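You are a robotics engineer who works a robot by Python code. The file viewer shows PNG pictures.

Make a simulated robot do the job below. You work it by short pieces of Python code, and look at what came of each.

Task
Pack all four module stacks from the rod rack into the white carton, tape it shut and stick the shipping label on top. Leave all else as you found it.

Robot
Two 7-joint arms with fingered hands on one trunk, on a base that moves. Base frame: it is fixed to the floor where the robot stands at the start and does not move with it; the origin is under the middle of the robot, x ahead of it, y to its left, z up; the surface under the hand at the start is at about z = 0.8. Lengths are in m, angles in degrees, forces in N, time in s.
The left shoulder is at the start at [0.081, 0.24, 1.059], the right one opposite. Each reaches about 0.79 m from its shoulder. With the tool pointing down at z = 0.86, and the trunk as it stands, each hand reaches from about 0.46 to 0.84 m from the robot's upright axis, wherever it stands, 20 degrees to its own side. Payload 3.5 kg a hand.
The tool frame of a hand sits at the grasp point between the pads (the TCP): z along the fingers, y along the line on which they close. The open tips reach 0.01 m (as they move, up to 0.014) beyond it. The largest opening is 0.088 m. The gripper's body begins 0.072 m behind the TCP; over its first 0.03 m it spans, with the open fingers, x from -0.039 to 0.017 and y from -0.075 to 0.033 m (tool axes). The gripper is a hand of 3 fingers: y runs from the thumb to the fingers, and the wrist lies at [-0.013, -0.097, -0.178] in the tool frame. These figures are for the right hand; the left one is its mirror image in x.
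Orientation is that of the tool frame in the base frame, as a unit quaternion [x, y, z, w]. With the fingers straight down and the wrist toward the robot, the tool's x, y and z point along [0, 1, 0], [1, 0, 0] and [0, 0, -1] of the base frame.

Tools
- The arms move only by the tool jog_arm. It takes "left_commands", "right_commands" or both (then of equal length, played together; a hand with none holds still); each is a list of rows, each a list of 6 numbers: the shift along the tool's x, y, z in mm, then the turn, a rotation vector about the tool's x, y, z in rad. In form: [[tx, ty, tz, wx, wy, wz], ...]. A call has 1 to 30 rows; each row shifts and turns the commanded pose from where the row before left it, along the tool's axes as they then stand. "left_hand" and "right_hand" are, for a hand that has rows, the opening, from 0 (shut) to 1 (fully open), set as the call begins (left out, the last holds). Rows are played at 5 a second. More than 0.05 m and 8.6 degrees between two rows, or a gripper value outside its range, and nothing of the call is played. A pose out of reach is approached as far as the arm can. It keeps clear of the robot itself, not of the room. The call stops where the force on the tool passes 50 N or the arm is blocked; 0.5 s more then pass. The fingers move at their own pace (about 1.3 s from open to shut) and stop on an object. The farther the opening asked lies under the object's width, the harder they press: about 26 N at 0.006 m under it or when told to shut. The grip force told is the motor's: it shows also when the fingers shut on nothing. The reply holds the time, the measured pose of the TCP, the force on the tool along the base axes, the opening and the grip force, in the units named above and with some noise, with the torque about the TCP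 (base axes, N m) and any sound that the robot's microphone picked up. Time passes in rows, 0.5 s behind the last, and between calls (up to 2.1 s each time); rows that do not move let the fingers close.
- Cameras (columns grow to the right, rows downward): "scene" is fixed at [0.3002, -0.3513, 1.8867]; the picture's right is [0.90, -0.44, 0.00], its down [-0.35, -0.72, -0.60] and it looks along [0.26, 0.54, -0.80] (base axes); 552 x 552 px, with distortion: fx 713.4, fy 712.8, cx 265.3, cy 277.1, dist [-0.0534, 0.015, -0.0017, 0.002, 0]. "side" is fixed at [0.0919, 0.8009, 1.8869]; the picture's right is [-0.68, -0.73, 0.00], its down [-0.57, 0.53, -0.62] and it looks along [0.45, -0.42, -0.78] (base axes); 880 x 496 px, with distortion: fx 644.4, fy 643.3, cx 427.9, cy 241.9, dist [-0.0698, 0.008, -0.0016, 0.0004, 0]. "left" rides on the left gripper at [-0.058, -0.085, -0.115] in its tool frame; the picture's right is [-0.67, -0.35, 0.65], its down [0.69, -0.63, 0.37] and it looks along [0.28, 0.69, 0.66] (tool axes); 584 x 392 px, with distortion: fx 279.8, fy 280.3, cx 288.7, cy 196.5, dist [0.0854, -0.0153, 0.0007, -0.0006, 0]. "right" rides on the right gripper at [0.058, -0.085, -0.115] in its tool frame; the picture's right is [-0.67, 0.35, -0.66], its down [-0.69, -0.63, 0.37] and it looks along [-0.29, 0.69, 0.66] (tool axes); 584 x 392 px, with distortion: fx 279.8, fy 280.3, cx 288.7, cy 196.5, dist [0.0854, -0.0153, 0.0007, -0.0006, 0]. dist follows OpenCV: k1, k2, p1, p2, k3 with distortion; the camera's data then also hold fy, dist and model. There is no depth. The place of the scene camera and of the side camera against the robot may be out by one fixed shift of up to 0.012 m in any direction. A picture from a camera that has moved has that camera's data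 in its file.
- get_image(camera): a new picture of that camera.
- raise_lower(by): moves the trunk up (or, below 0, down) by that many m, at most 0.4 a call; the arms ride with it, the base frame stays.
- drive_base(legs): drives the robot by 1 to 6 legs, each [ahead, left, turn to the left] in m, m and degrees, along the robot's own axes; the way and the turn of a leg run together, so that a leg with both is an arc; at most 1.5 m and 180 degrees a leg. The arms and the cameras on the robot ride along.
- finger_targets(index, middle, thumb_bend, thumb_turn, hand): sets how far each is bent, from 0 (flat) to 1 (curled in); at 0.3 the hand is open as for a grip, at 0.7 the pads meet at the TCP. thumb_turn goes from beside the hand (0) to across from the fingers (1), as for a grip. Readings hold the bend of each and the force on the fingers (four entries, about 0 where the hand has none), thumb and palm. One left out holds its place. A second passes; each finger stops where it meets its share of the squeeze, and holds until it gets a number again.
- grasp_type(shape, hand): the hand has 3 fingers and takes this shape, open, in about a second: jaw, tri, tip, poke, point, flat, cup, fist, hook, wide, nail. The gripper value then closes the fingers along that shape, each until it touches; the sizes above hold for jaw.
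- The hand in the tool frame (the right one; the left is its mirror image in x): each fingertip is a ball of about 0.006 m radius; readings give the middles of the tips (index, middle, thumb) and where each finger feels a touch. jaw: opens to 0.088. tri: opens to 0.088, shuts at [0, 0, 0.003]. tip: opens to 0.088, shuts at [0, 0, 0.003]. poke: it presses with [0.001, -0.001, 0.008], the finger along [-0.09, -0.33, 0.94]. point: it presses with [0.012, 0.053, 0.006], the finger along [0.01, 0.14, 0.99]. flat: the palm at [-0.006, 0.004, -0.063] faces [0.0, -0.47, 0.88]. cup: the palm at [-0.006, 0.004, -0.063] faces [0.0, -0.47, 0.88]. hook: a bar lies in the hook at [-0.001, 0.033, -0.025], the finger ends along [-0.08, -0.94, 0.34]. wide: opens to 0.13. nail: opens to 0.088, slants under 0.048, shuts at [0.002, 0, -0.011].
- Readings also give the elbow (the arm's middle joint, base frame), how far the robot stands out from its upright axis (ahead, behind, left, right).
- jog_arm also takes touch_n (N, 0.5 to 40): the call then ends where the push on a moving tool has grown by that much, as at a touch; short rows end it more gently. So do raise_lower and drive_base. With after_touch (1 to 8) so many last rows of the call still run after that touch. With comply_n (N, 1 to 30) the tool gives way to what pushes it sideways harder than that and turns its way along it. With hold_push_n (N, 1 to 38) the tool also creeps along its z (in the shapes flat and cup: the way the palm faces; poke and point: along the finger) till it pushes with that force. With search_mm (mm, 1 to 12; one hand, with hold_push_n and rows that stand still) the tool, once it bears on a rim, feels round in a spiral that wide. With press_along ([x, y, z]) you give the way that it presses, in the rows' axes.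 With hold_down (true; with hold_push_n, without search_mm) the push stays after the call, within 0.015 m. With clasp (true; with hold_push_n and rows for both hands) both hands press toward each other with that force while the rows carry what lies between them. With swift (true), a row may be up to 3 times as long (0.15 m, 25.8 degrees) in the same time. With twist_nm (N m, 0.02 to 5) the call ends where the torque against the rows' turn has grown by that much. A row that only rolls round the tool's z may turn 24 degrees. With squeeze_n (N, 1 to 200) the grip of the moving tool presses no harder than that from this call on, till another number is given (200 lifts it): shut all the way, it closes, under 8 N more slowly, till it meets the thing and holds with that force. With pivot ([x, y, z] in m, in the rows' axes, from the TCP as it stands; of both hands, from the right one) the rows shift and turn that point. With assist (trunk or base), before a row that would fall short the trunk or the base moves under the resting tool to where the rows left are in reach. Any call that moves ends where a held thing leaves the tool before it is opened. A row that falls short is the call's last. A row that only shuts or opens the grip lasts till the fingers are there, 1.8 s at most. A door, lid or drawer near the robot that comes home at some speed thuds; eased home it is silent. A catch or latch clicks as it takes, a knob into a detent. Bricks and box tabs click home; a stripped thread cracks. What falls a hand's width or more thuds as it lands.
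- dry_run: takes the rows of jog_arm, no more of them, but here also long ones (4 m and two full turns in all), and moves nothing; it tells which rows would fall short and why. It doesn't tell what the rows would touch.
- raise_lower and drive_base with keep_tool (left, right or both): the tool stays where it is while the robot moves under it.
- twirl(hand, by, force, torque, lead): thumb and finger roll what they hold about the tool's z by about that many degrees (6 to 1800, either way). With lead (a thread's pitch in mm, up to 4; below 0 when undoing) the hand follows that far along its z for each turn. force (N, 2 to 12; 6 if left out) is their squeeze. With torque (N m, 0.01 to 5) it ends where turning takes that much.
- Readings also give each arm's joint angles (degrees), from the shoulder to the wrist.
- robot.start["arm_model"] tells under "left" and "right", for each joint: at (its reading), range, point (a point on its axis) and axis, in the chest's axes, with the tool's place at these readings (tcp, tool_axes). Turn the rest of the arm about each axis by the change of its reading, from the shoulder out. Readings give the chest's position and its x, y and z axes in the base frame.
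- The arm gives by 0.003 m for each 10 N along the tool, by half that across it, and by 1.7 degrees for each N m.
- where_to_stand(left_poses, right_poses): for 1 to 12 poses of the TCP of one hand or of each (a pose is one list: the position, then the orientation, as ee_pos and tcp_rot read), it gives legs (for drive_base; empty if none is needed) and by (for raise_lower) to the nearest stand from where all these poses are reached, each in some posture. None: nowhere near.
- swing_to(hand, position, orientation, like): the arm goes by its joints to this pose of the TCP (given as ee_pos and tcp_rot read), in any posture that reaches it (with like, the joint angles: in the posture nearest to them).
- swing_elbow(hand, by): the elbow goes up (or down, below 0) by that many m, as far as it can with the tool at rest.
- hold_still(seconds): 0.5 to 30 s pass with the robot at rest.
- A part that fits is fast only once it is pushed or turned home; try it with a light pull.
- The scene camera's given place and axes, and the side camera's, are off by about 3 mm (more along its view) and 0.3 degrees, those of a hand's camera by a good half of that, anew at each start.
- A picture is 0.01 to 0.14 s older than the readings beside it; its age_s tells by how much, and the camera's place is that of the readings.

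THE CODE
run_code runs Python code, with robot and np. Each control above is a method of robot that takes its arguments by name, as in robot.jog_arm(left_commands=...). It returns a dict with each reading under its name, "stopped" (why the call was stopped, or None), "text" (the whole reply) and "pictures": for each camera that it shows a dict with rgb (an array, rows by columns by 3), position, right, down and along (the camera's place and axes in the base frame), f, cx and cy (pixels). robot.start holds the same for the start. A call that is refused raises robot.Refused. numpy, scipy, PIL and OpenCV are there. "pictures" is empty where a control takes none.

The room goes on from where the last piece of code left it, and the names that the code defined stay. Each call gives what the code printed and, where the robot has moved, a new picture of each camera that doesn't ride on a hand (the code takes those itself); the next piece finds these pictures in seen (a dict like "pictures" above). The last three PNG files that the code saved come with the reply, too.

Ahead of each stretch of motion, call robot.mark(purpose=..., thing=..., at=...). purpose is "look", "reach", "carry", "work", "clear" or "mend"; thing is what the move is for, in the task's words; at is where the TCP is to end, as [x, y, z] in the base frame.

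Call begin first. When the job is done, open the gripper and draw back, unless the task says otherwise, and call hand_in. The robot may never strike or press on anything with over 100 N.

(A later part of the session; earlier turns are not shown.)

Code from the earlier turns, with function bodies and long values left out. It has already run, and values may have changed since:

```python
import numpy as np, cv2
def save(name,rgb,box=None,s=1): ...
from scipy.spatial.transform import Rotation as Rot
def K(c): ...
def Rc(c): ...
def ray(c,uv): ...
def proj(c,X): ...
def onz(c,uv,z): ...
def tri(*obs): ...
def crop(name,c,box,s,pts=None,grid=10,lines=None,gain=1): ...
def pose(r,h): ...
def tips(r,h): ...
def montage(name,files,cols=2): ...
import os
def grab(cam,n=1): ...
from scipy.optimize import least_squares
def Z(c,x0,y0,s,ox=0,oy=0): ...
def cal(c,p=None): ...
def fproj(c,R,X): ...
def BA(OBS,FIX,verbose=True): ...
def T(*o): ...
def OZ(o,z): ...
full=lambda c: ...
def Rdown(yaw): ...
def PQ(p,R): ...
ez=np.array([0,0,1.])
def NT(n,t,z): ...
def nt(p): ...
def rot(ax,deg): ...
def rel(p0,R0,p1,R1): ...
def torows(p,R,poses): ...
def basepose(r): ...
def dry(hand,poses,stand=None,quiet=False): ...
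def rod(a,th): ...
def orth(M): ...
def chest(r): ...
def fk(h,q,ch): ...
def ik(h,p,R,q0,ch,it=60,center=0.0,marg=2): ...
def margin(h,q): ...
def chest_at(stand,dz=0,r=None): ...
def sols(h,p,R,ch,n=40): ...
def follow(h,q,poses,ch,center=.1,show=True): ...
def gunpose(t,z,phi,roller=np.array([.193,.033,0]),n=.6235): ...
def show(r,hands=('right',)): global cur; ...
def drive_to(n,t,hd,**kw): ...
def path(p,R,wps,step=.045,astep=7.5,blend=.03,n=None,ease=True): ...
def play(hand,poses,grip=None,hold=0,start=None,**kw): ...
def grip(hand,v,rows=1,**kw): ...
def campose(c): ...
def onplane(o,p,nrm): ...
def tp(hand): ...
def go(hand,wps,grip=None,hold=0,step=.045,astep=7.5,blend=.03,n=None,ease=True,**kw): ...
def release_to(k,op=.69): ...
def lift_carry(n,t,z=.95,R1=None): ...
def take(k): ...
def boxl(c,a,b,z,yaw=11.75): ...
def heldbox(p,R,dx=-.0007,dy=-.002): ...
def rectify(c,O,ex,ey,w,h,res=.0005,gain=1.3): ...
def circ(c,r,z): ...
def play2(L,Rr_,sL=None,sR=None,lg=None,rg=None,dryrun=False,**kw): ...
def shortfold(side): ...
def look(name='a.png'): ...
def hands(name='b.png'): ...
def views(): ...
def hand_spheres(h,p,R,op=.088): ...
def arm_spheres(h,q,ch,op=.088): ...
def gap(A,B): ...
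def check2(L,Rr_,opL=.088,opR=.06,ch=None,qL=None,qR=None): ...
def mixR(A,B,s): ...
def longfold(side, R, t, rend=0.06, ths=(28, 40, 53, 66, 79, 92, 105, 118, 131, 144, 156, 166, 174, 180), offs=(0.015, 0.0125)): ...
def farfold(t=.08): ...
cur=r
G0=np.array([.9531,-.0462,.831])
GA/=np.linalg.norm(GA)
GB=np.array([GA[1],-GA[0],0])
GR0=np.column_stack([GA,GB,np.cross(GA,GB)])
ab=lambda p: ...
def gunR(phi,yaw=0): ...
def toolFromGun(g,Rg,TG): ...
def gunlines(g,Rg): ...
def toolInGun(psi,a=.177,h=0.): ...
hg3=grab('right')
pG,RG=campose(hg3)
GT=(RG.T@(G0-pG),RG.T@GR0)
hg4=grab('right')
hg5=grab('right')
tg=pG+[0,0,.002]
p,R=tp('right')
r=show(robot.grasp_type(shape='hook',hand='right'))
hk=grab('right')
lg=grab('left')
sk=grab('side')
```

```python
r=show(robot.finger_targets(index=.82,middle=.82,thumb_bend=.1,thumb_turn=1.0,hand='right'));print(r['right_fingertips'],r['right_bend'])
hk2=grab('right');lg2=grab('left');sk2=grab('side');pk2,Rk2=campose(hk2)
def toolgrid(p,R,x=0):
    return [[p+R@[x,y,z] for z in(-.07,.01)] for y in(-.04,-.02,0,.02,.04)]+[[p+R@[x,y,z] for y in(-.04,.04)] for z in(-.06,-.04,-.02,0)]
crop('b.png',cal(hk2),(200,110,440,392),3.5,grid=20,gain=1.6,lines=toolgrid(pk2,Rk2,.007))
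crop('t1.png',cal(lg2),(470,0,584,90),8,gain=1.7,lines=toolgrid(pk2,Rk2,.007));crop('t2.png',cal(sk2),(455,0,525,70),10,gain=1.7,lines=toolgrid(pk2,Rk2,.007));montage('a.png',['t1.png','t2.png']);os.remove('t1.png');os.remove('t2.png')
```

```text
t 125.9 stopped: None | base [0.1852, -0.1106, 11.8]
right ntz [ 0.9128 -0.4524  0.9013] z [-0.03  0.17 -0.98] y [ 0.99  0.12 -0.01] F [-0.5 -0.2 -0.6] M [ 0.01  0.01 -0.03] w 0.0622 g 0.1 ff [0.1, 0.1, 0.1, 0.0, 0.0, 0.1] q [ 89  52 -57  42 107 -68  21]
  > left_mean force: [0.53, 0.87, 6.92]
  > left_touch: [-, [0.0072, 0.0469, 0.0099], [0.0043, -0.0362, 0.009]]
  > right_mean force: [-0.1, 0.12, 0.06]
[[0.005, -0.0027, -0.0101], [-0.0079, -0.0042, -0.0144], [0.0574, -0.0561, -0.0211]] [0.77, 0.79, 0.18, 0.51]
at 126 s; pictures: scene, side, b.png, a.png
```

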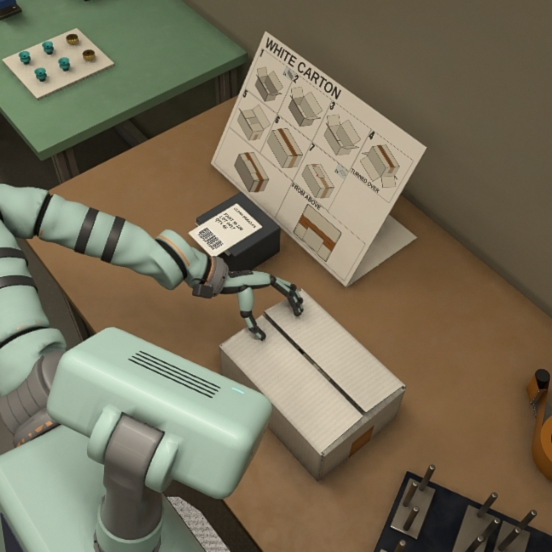

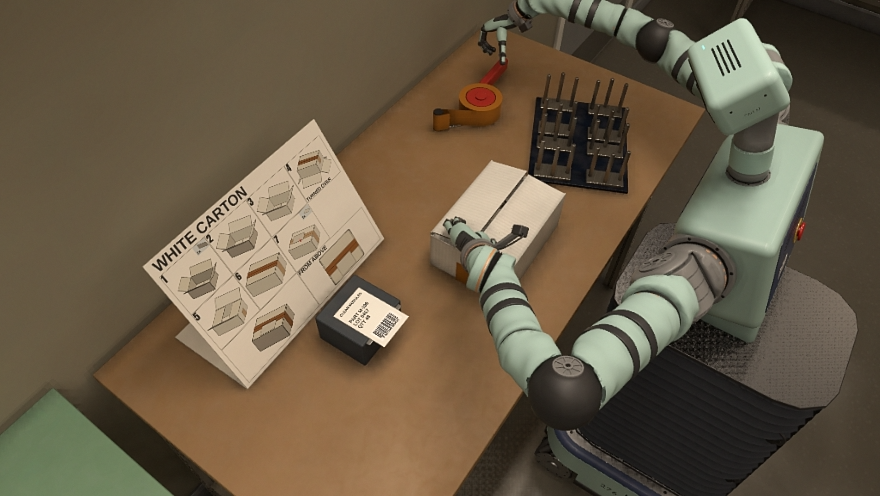

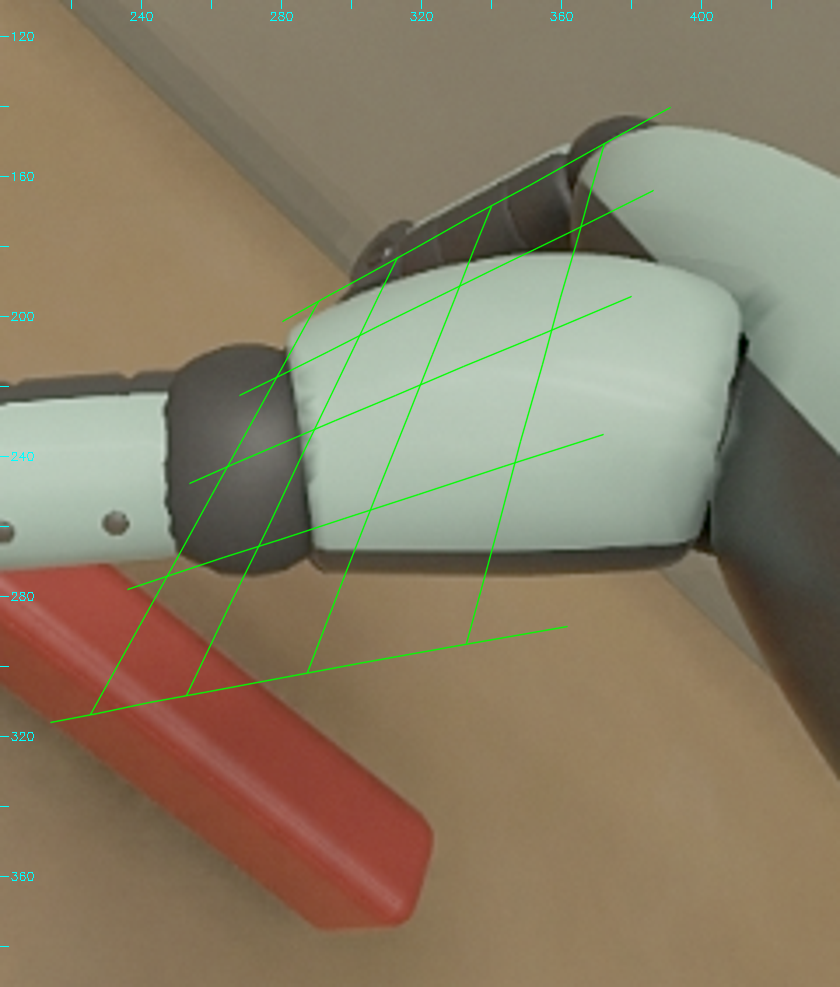

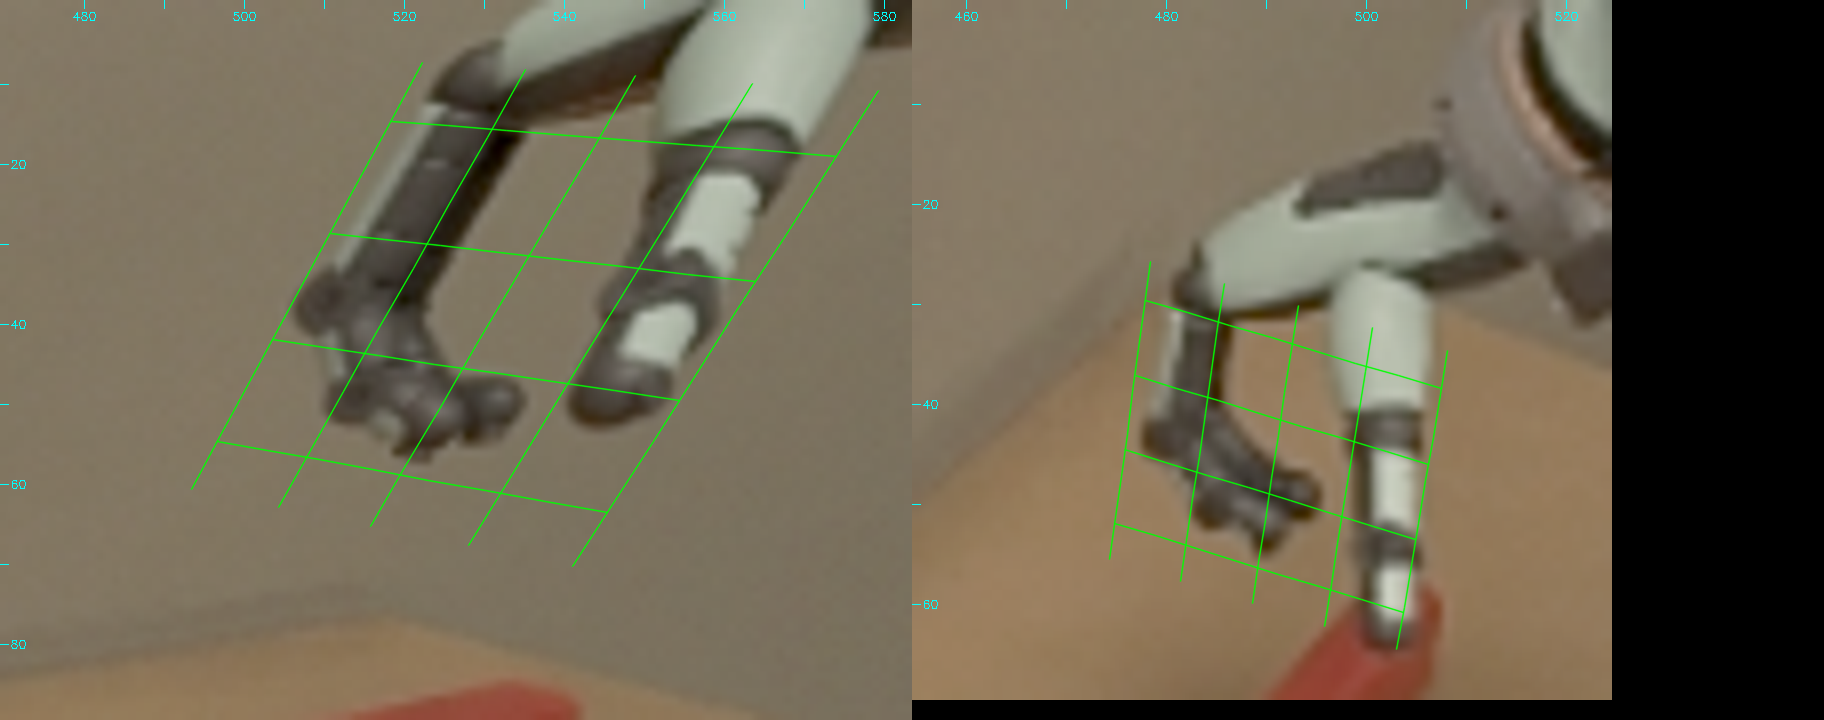

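```python
HK=Z(hk,0,0,2.4);LK=Z(lg,380,0,4);SK=Z(sk,425,0,5.5,816,0)
def fitgun(obs,g,Rg,planar=False):
    def mk(x):
        if planar: return g+[x[0],x[1],0],rot(ez,np.degrees(x[2]))@Rg
        return g+x[:3],Rot.from_rotvec(x[3:]).as_matrix()@Rg
    def res(x):
        a,B=mk(x);return np.concatenate([proj(cal(c),a+B@np.array(P_))[0]-uv for (c,uv),P_ in obs])
    s=least_squares(res,np.full(3 if planar else 6,1e-4),x_scale=.01);print('px res',np.round(s.fun,1));return mk(s.x)
PC,HUB,ROL=[.1803,.0706,.027],[.1057,.0588,-.0263],[0,0,-.025]
G1,GR1=fitgun([(HK(311,787),PC),(HK(88,478),HUB),(LK(100,402),ROL),(SK(891,614),ROL),(SK(1123,527),HUB)],G0,GR0,True)
print(G1-G0,np.degrees(np.arctan2(GR1[1,0],GR1[0,0])-np.arctan2(GR0[1,0],GR0[0,0])))
def gunlines(g,Rg):
    c=lambda a,b,r,h:[g+Rg@[a+r*np.cos(x),b+r*np.sin(x),h] for x in np.linspace(0,2*np.pi,21)]
    return [c(0,0,.012,-.025),c(0,0,.012,.025),c(.1057,.0588,.0535,-.023),[g+Rg@v for v in([.165,.0205,-.015],[.291,.0205,-.015],[.291,.0425,-.015],[.165,.0425,-.015],[.165,.0205,-.015])],[g+Rg@v for v in([.165,.0425,.014],[.291,.0425,.014])],[g+Rg@[.012,.0245,h] for h in(-.025,.025)]]
ab1=lambda p:np.round(GR1.T@(np.asarray(p)-G1),4)
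print('post',ab1(OZ(HK(353,655),.804)),ab1(OZ(HK(398,687),.804)))
r=show(robot.finger_targets(index=.80,middle=.78,thumb_bend=.1,thumb_turn=1.0,hand='right'));print(r['right_fingertips'],r['right_bend'])
hk3=grab('right');lg3=grab('left');sk3=grab('side');pk3,Rk3=campose(hk3)
crop('b.png',cal(hk),(0,100,400,392),3,grid=20,gain=1.4,lines=gunlines(G1,GR1))
crop('t1.png',cal(lg3),(470,0,584,90),8,gain=1.7,lines=toolgrid(pk3,Rk3,.007));crop('t2.png',cal(sk3),(455,0,525,70),10,gain=1.7,lines=toolgrid(pk3,Rk3,.007));montage('a.png',['t1.png','t2.png']);os.remove('t1.png');os.remove('t2.png')
```

```text
px res [-0.5 -0.4  0.4  0.2  0.5  0.2 -0.1  0.5  0.3  0.5]
[0.0026 0.0009 0.    ] -3.4733587703615476
post [0.1645 0.0399 0.027 ] [0.1804 0.0396 0.027 ]
t 127.0 stopped: None | base [0.1852, -0.1106, 11.8]
right ntz [ 0.9128 -0.4524  0.9013] z [-0.03  0.17 -0.98] y [ 0.99  0.12 -0.01] F [-1.4 -0.7  0.5] M [-0.03  0.01 -0.03] w 0.0366 g 0.1 ff [0.1, 0.1, 0.0, 0.0, 0.1, 0.1] q [ 89  52 -57  42 107 -68  21]
  > left_mean force: [0.53, 0.96, 6.91]
  > left_touch: [-, [0.0071, 0.0467, 0.0098], [0.004, -0.0358, 0.0082]]
  > right_mean force: [-0.11, 0.02, -0.08]
[[0.0032, -0.0103, -0.0127], [-0.0082, -0.0069, -0.0107], [0.0028, -0.0616, -0.003]] [0.8, 0.78, 0.18, 0.95]
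at 127 s; pictures: scene, side, b.png, a.png
```

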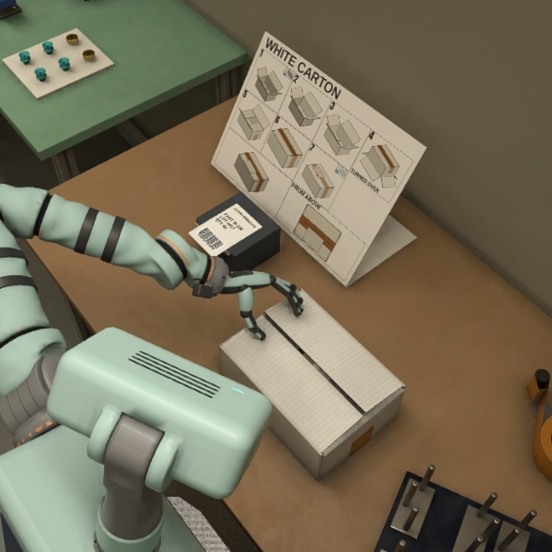

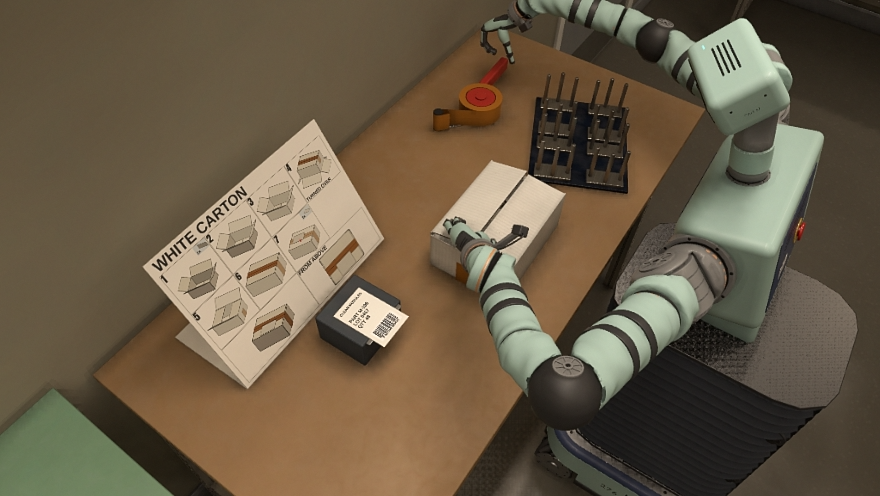

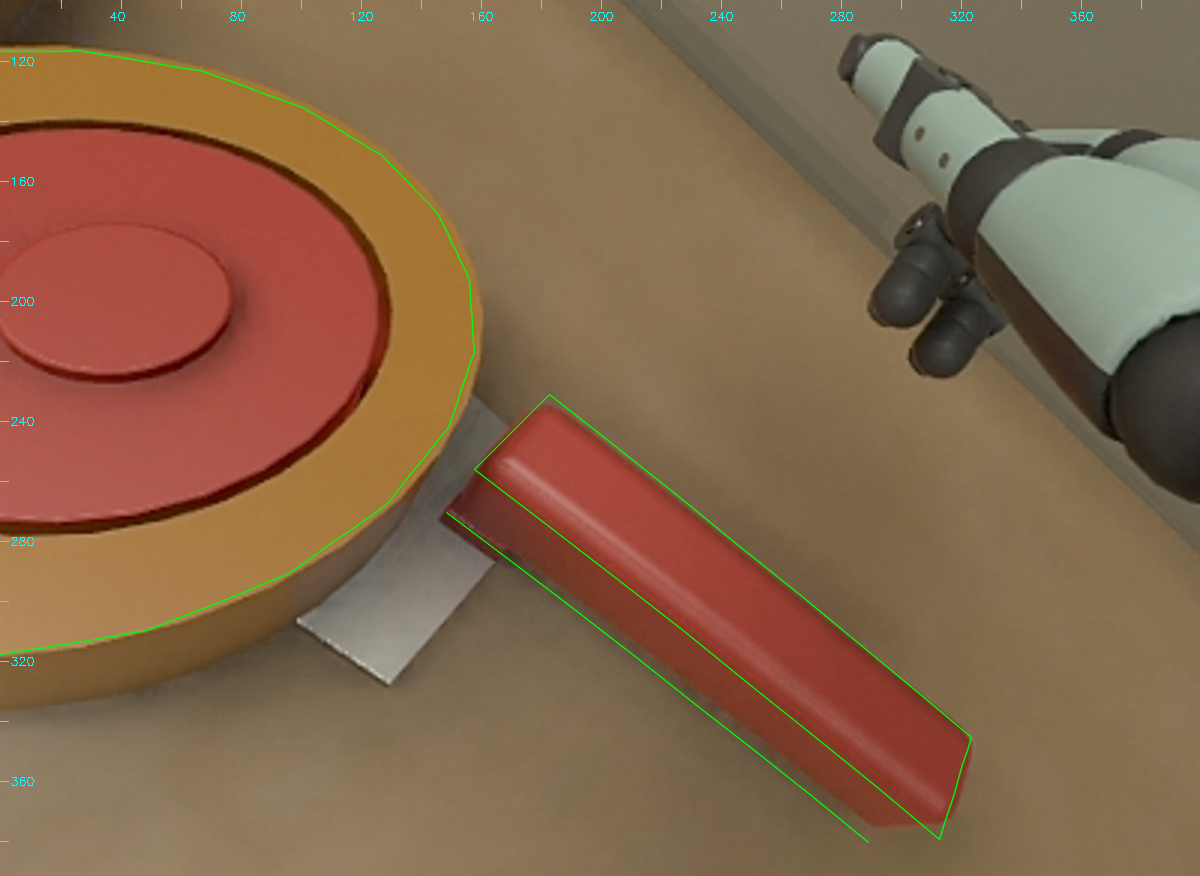

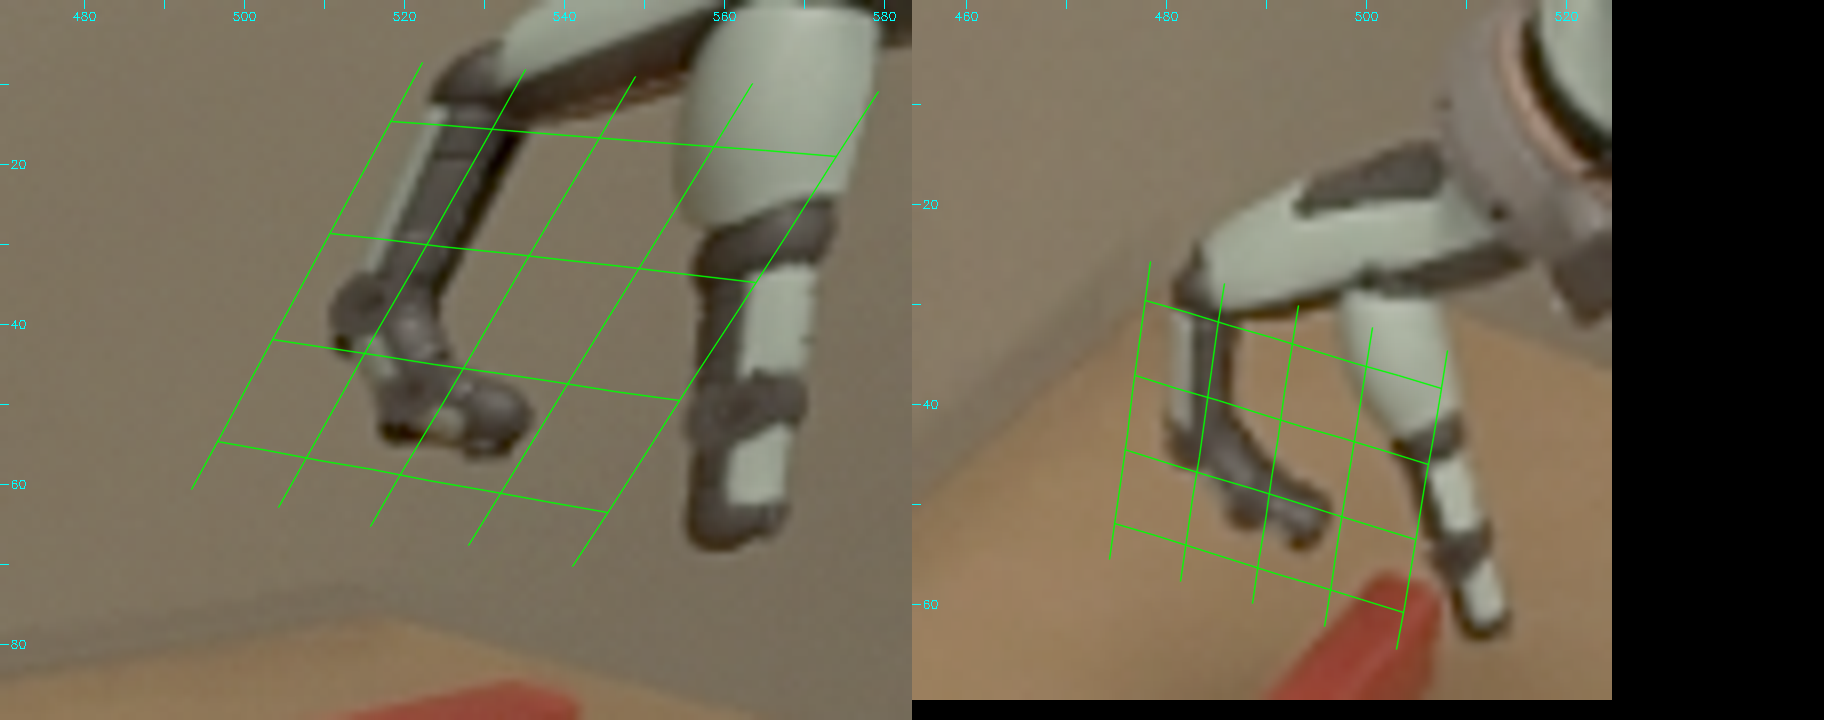

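```python
r=show(robot.finger_targets(index=.76,middle=.75,thumb_bend=0.0,thumb_turn=1.0,hand='right'));print(r['right_fingertips'],r['right_bend'])
hk3=grab('right');lg3=grab('left');sk3=grab('side');pk3,Rk3=campose(hk3)
crop('t1.png',cal(lg3),(470,0,584,90),8,gain=1.7,lines=toolgrid(pk3,Rk3,.004));crop('t2.png',cal(sk3),(455,0,525,70),10,gain=1.7,lines=toolgrid(pk3,Rk3,.004));montage('a.png',['t1.png','t2.png']);os.remove('t1.png');os.remove('t2.png')
RW=GR1@toolInGun(2)[1]
def wrapP(b,z,a=.203): q=G1+GR1@[a,b,0];q[2]=z;return q
print(nt(wrapP(.006,.806)));r=dry('right',[(wrapP(.006,.87),RW),(wrapP(.006,.806),RW)])
```

```text
t 127.9 stopped: None | base [0.1852, -0.1106, 11.8]
right ntz [ 0.9128 -0.4524  0.9013] z [-0.03  0.17 -0.98] y [ 0.99  0.12 -0.01] F [-0.6 -0.2  0.4] M [-0.01 -0.03  0.  ] w 0.0458 g 0.0 ff [0.0, 0.0, 0.0, 0.0, 0.0, 0.0] q [ 89  52 -57  42 107 -68  21]
  > left_mean force: [0.45, 1.02, 6.88]
  > left_touch: [-, [0.0066, 0.0468, 0.0099], [0.004, -0.0361, 0.0087]]
  > right_mean force: [-0.04, 0.22, -0.05]
[[0.0036, -0.0047, -0.0048], [-0.0099, -0.003, -0.0053], [0.0019, -0.0662, -0.0057]] [0.76, 0.75, 0.0, 0.98]
[ 0.9322 -0.4412  0.806 ]
every row is in reach
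right fingertips at the last pose, as now bent (base frame): [[0.996, -0.242, 0.811], [1.001, -0.254, 0.81], [0.938, -0.259, 0.811]]
at 128 s; pictures: scene, side, a.png
```

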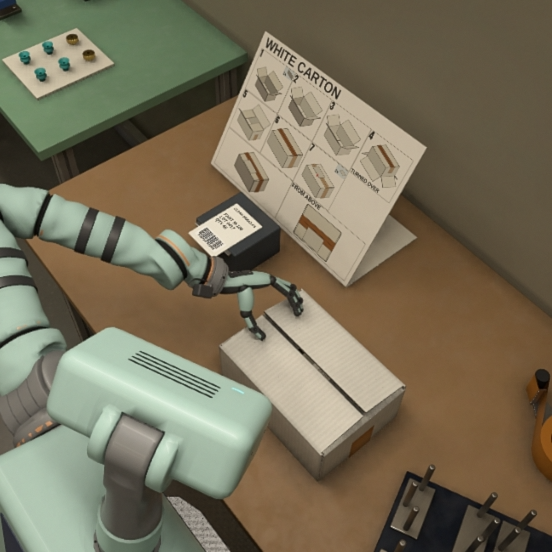

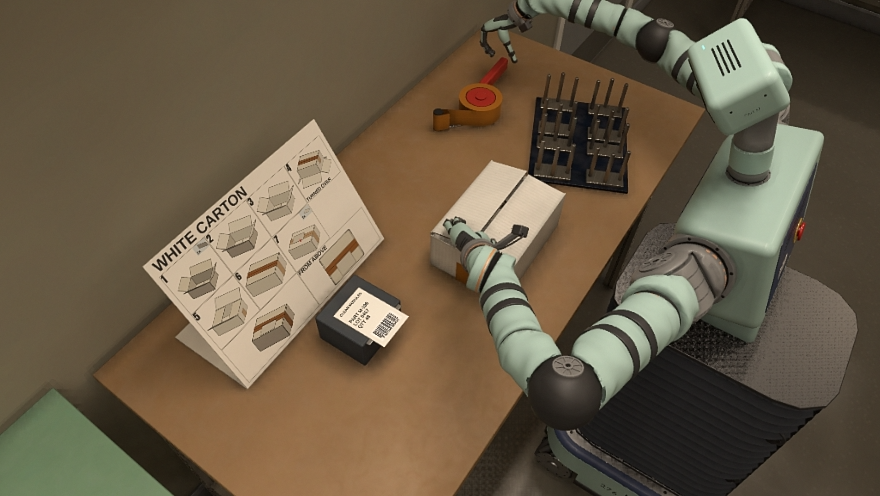

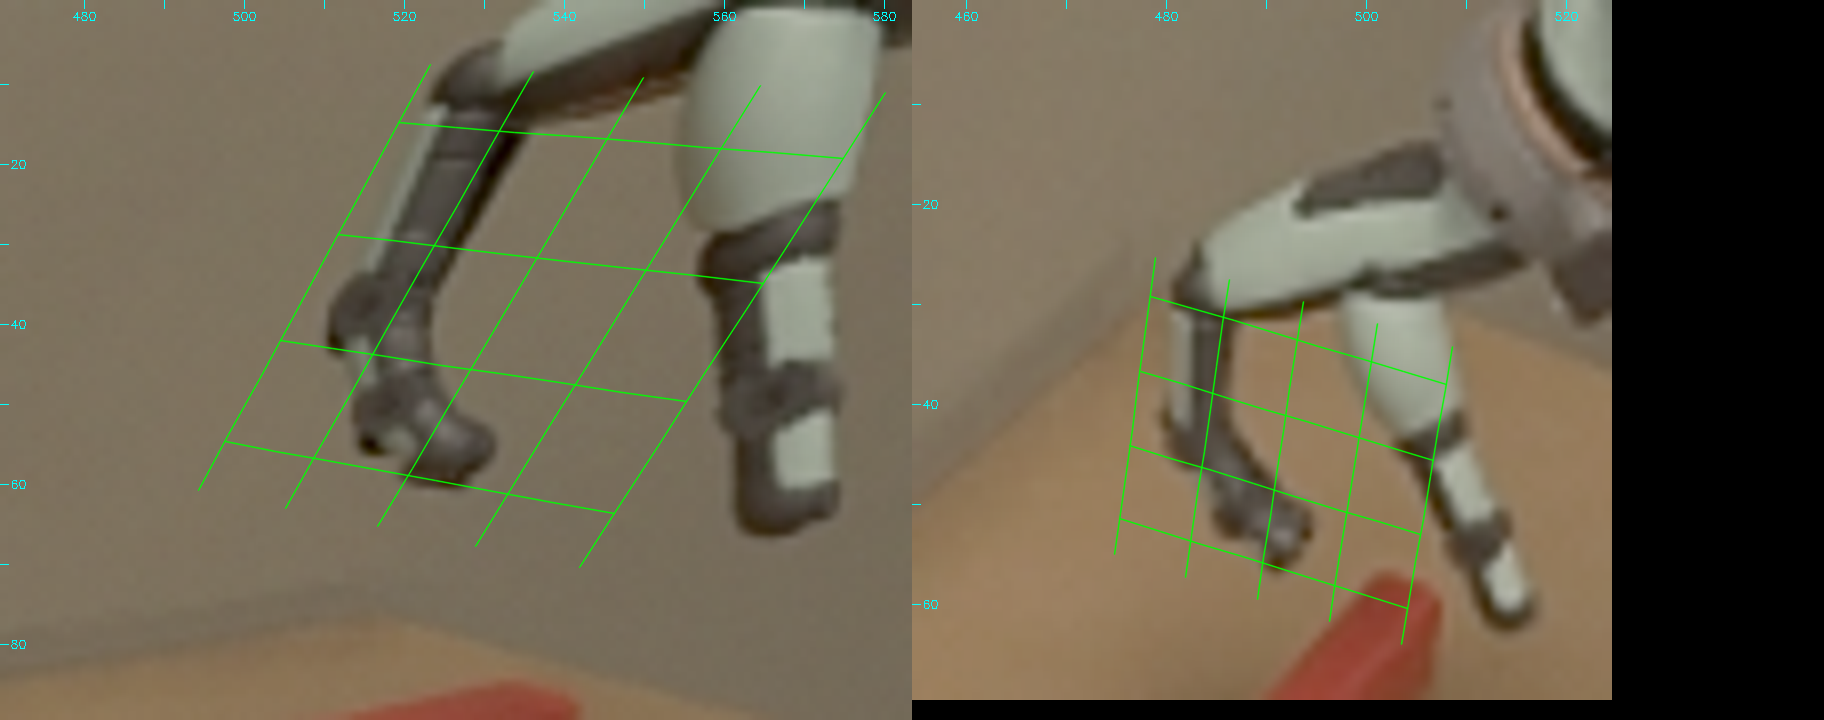

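```python
robot.mark(purpose='reach',thing='tape gun',at=[float(v) for v in wrapP(.023,.8045)])
r=go('right',[(wrapP(.002,.87),RW),(wrapP(.003,.826),RW)],step=.022,blend=.012)
assert r['stopped'] is None
h=grab('right');p,R=campose(h);print(ab1(p),p[2],ab1(pose(cur,'right')[0]))
l=grab('left');s_=grab('side')
crop('b.png',cal(h),(0,0,584,392),2.2,grid=20,gain=1.4,lines=gunlines(G1,GR1))
crop('t1.png',cal(l),(450,30,584,130),6,gain=1.7);crop('t2.png',cal(s_),(455,20,525,90),8.5,gain=1.7);montage('a.png',['t1.png','t2.png']);os.remove('t1.png');os.remove('t2.png')
```

```text
t 130.1 stopped: None | base [0.1852, -0.1106, 11.8]
right ntz [ 0.9339 -0.445   0.8272] z [ 0.    0.03 -1.  ] y [1.   0.06 0.  ] F [ 0.4 -0.4  0.2] M [0.01 0.01 0.01] w 0.0457 g 0.0 ff [0.0, 0.0, 0.0, 0.0, 0.0, 0.0] q [ 87  43 -62  33  95 -57  21]
  > left_touch: [-, [0.0063, 0.0471, 0.0107], [0.0041, -0.0359, 0.0088]]
  > right joints allow a turn about the tool's z of: [40.0, -10.0]
[0.2055 0.0045 0.0061] 0.8248952560617085 [0.2069 0.0045 0.0038]
at 130 s; pictures: scene, side, b.png, a.png
```

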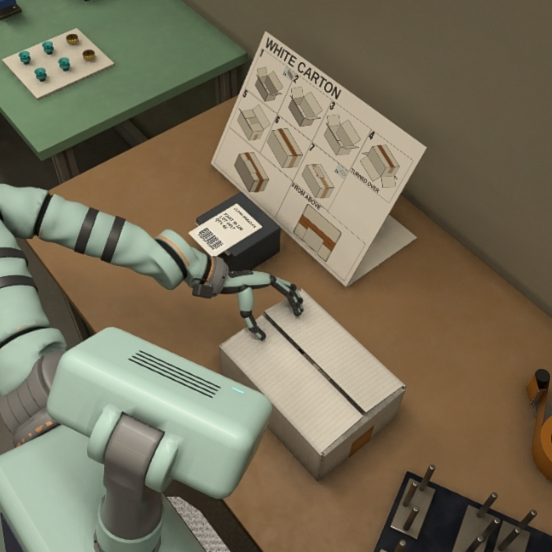

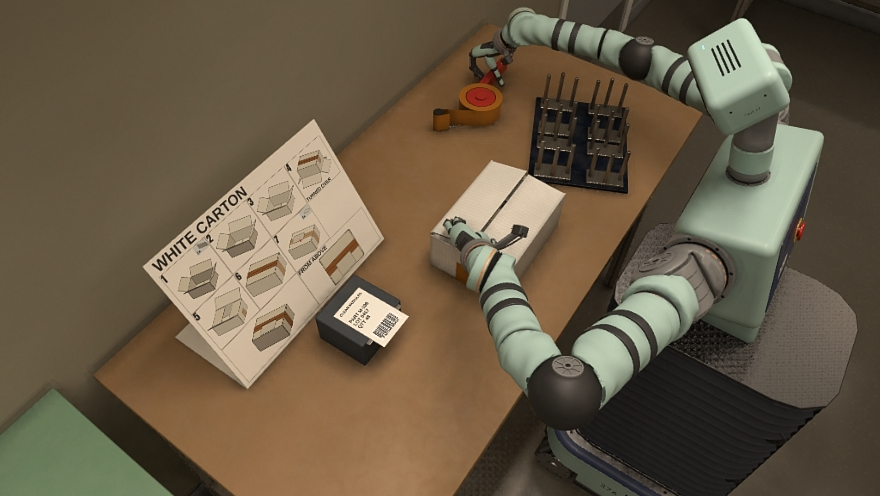

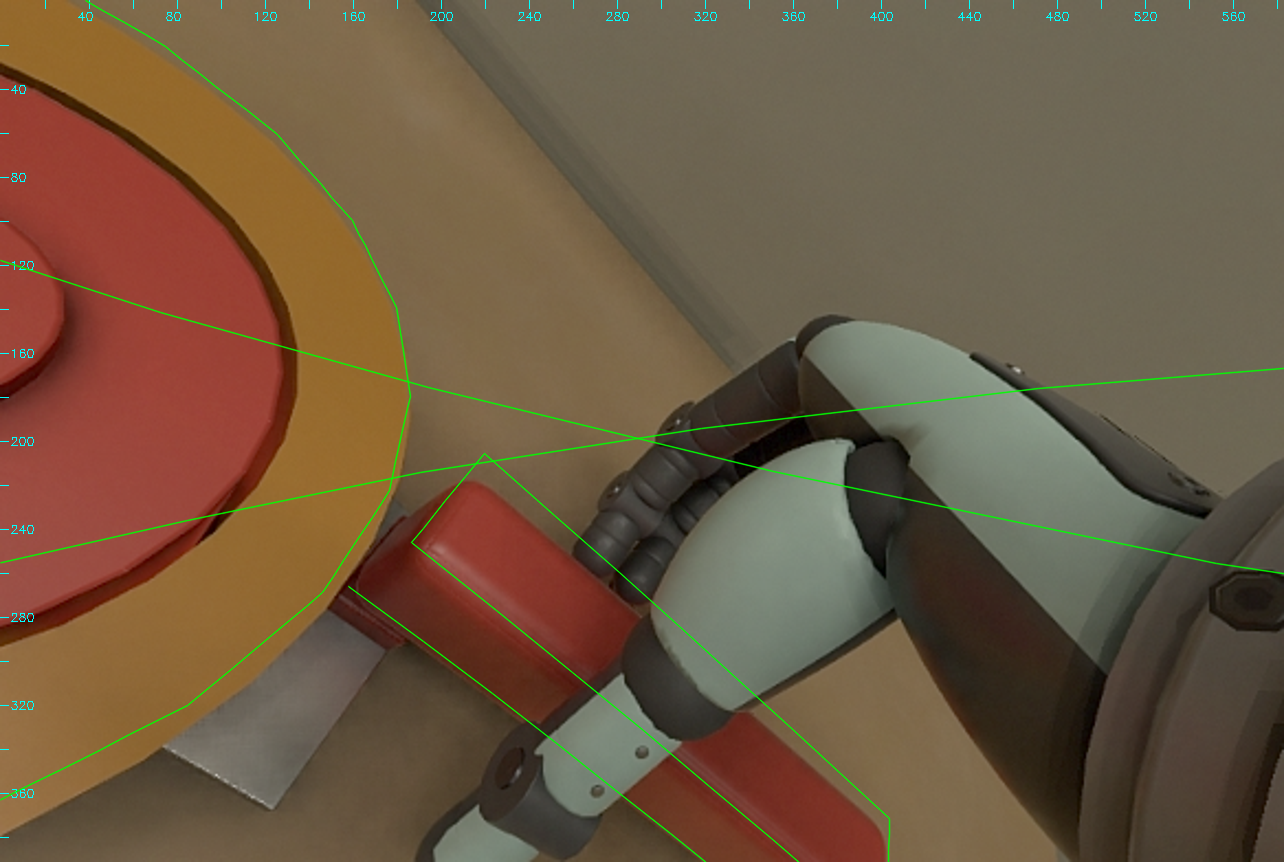

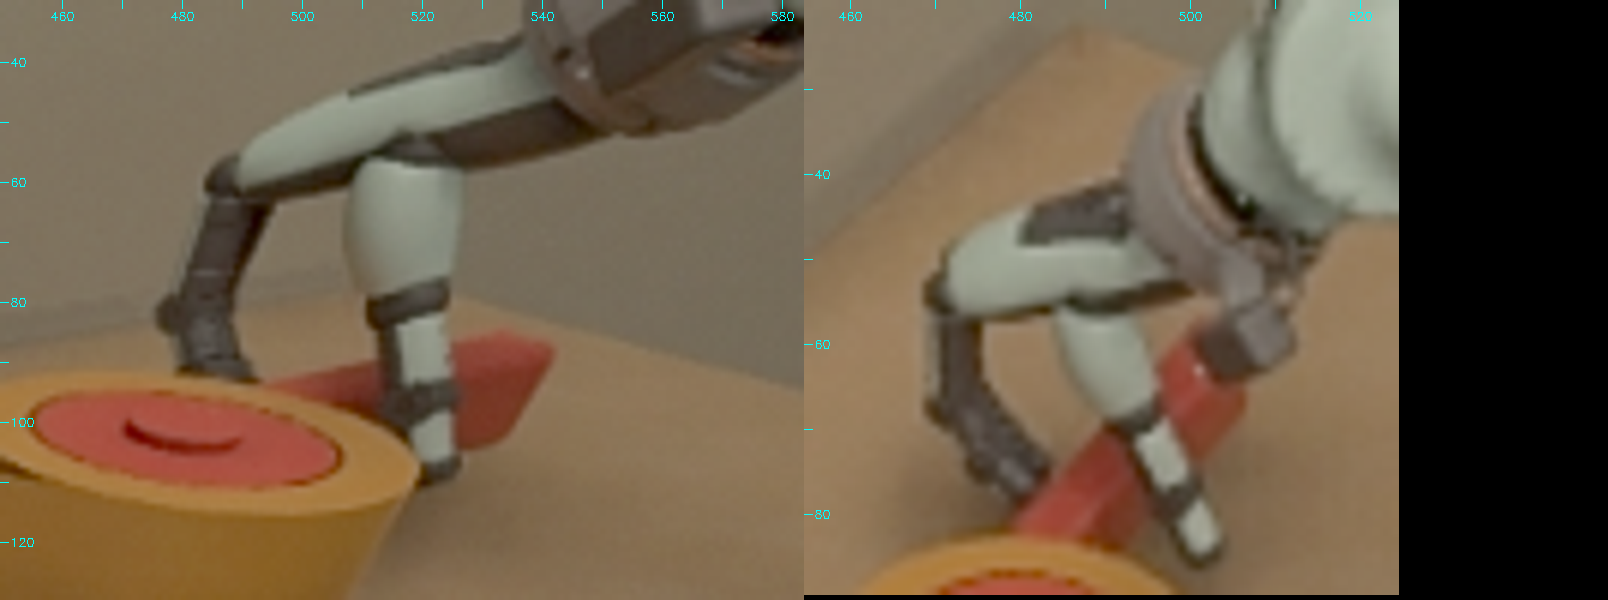

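```python
s=tp('right')
r=play('right',[(wrapP(b,z,.204),RW) for b,z in[(.006,.820),(.0075,.815),(.010,.810),(.013,.806),(.015,.803),(.016,.800)]],start=s,touch_n=2.5)
p,R=tp('right');print(ab1(p),p[2])
h=grab('right');crop('b.png',cal(h),(0,0,584,392),2.2,grid=20,gain=1.4)
```

```text
t 131.8 stopped: None | base [0.1852, -0.1106, 11.8]
right ntz [ 0.922  -0.4444  0.8008] z [-0.    0.03 -1.  ] y [ 1.    0.05 -0.  ] F [-1.5  0.5 -0.1] M [ 0.    0.   -0.02] w 0.0457 g 0.4 ff [0.2, 0.1, 0.0, 0.0, 1.6, 0.0] q [ 84  45 -66  40  93 -54  26]
  > left_touch: [-, [0.0075, 0.0469, 0.0104], [0.0026, -0.0363, 0.0097]]
  > right_touch: [-, -, [0.002, -0.0302, -0.0446]]
  > right joints allow a turn about the tool's z of: [50.0, -10.0]
[0.2017 0.0154 0.0304] 0.8005913807082584
at 132 s; pictures: scene, side, b.png
```

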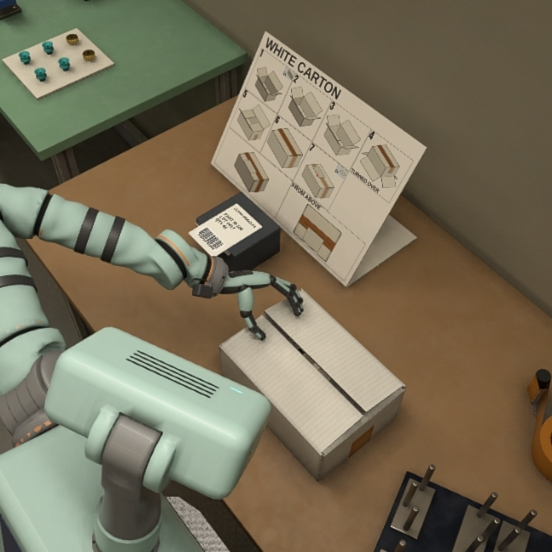

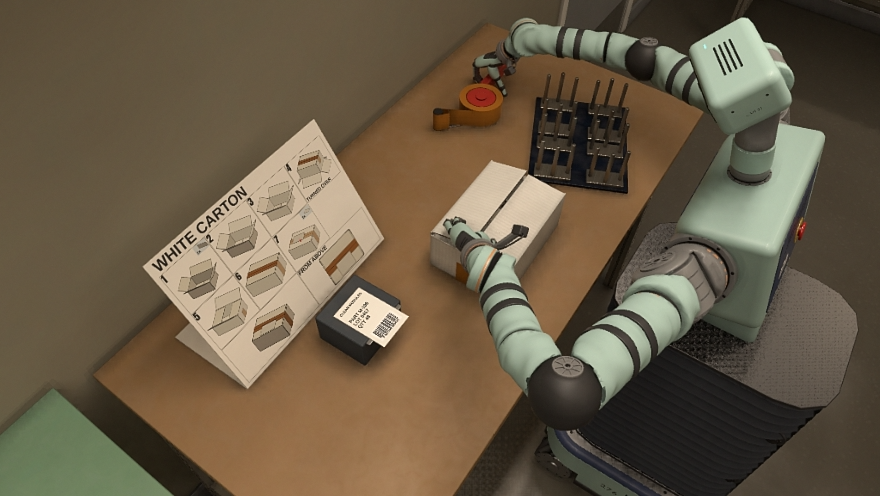

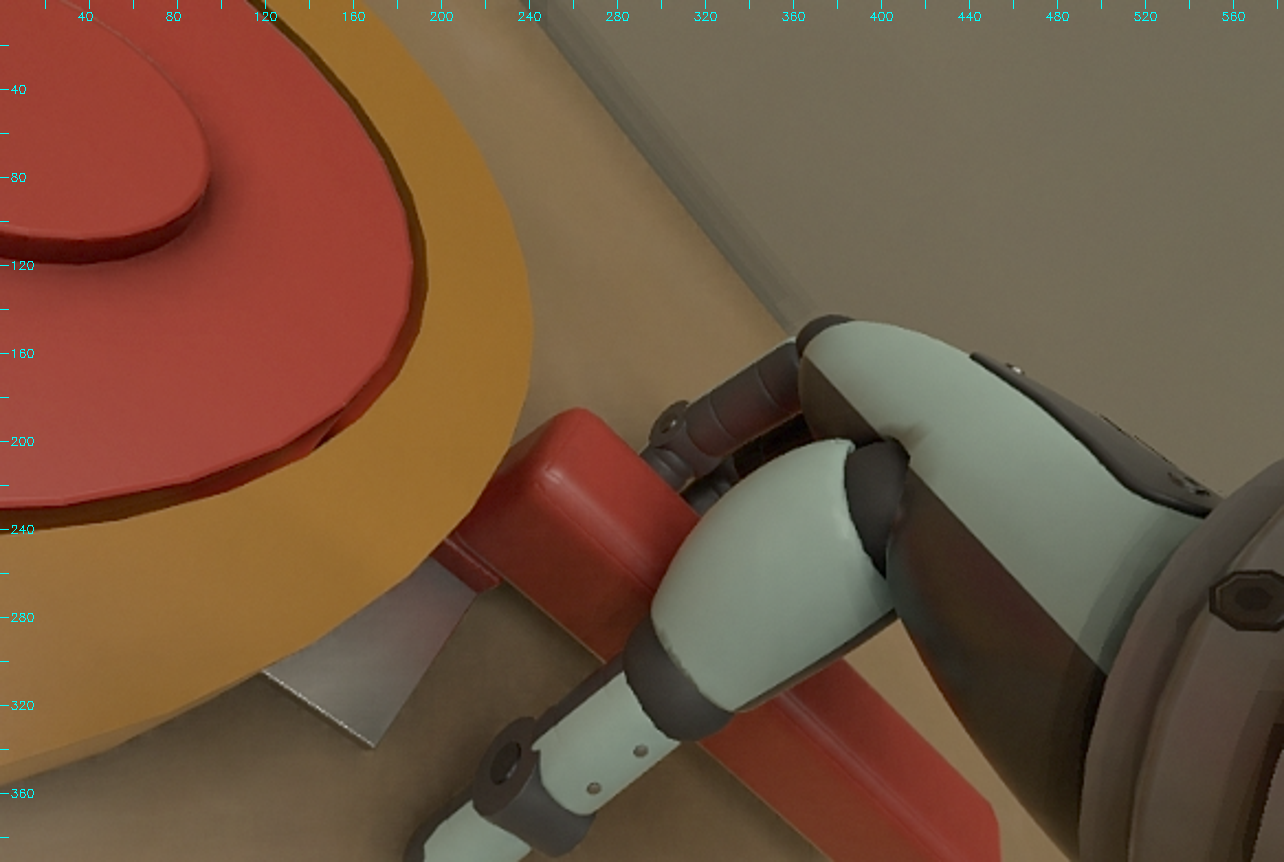

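```python
p,R=tp('right')
r=play('right',[(p+GR1[:,1]*d+GR1[:,0]*d*.1,R) for d in(.004,.008,.011,.013)],start=(p,R))
p,R=tp('right');print(ab1(p),p[2])
r=show(robot.finger_targets(index=.84,middle=.84,hand='right'));print(r['right_fingertips'],r['right_bend'])
def gunpics():
    h=grab('right');l=grab('left');s_=grab('side')
    crop('b.png',cal(h),(0,0,584,392),2.,grid=20,gain=1.4)
    crop('t1.png',cal(l),(380,20,584,150),4.5,gain=1.7);crop('t2.png',cal(s_),(425,20,535,135),5.5,gain=1.7);montage('a.png',['t1.png','t2.png']);os.remove('t1.png');os.remove('t2.png');return h,l,s_
_=gunpics()
```

```text
t 133.2 stopped: None | base [0.1852, -0.1106, 11.8]
right ntz [ 0.9088 -0.446   0.8021] z [-0.    0.03 -1.  ] y [ 1.    0.05 -0.  ] F [ 0.4  0.7 -1.6] M [0.01 0.01 0.01] w 0.0476 g 0.6 ff [1.4, 0.1, 0.1, 0.0, 0.1, 0.1] q [ 83  50 -67  48  91 -54  31]
  > left_touch: [-, [0.0066, 0.0471, 0.0095], [0.0045, -0.0362, 0.0085]]
  > right_touch: [[0.0046, -0.0062, -0.0107], -, -]
  > right joints allow a turn about the tool's z of: [60.0, -20.0]
[0.2066 0.028  0.0283] 0.802727526735943
t 135.1 stopped: None | base [0.1852, -0.1106, 11.8]
right ntz [ 0.9098 -0.4459  0.8029] z [ 0.    0.03 -1.  ] y [1.   0.06 0.  ] F [-0.  -0.7  0.6] M [ 0.1  -0.03  0.04] w 0.0442 g 12.4 ff [3.7, 8.9, 0.0, 0.0, 12.3, 0.0] q [ 83  50 -67  48  91 -54  31]
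  > left_mean force: [0.13, 0.72, 7.72]
  > left_touch: [-, [0.0075, 0.0468, 0.0104], [0.0042, -0.0359, 0.0097]]
  > right_mean force: [-0.19, -0.13, -0.26]
  > right_touch: [[0.0051, -0.0065, -0.0141], [-0.0085, -0.0079, -0.0156], [0.0026, -0.0301, -0.0479]]
[[0.004, -0.0081, -0.0091], [-0.0091, -0.009, -0.0122], [0.01, -0.0671, -0.0084]] [0.79, 0.79, 0.0, 0.97]
at 135 s; pictures: scene, side, b.png, a.png
```

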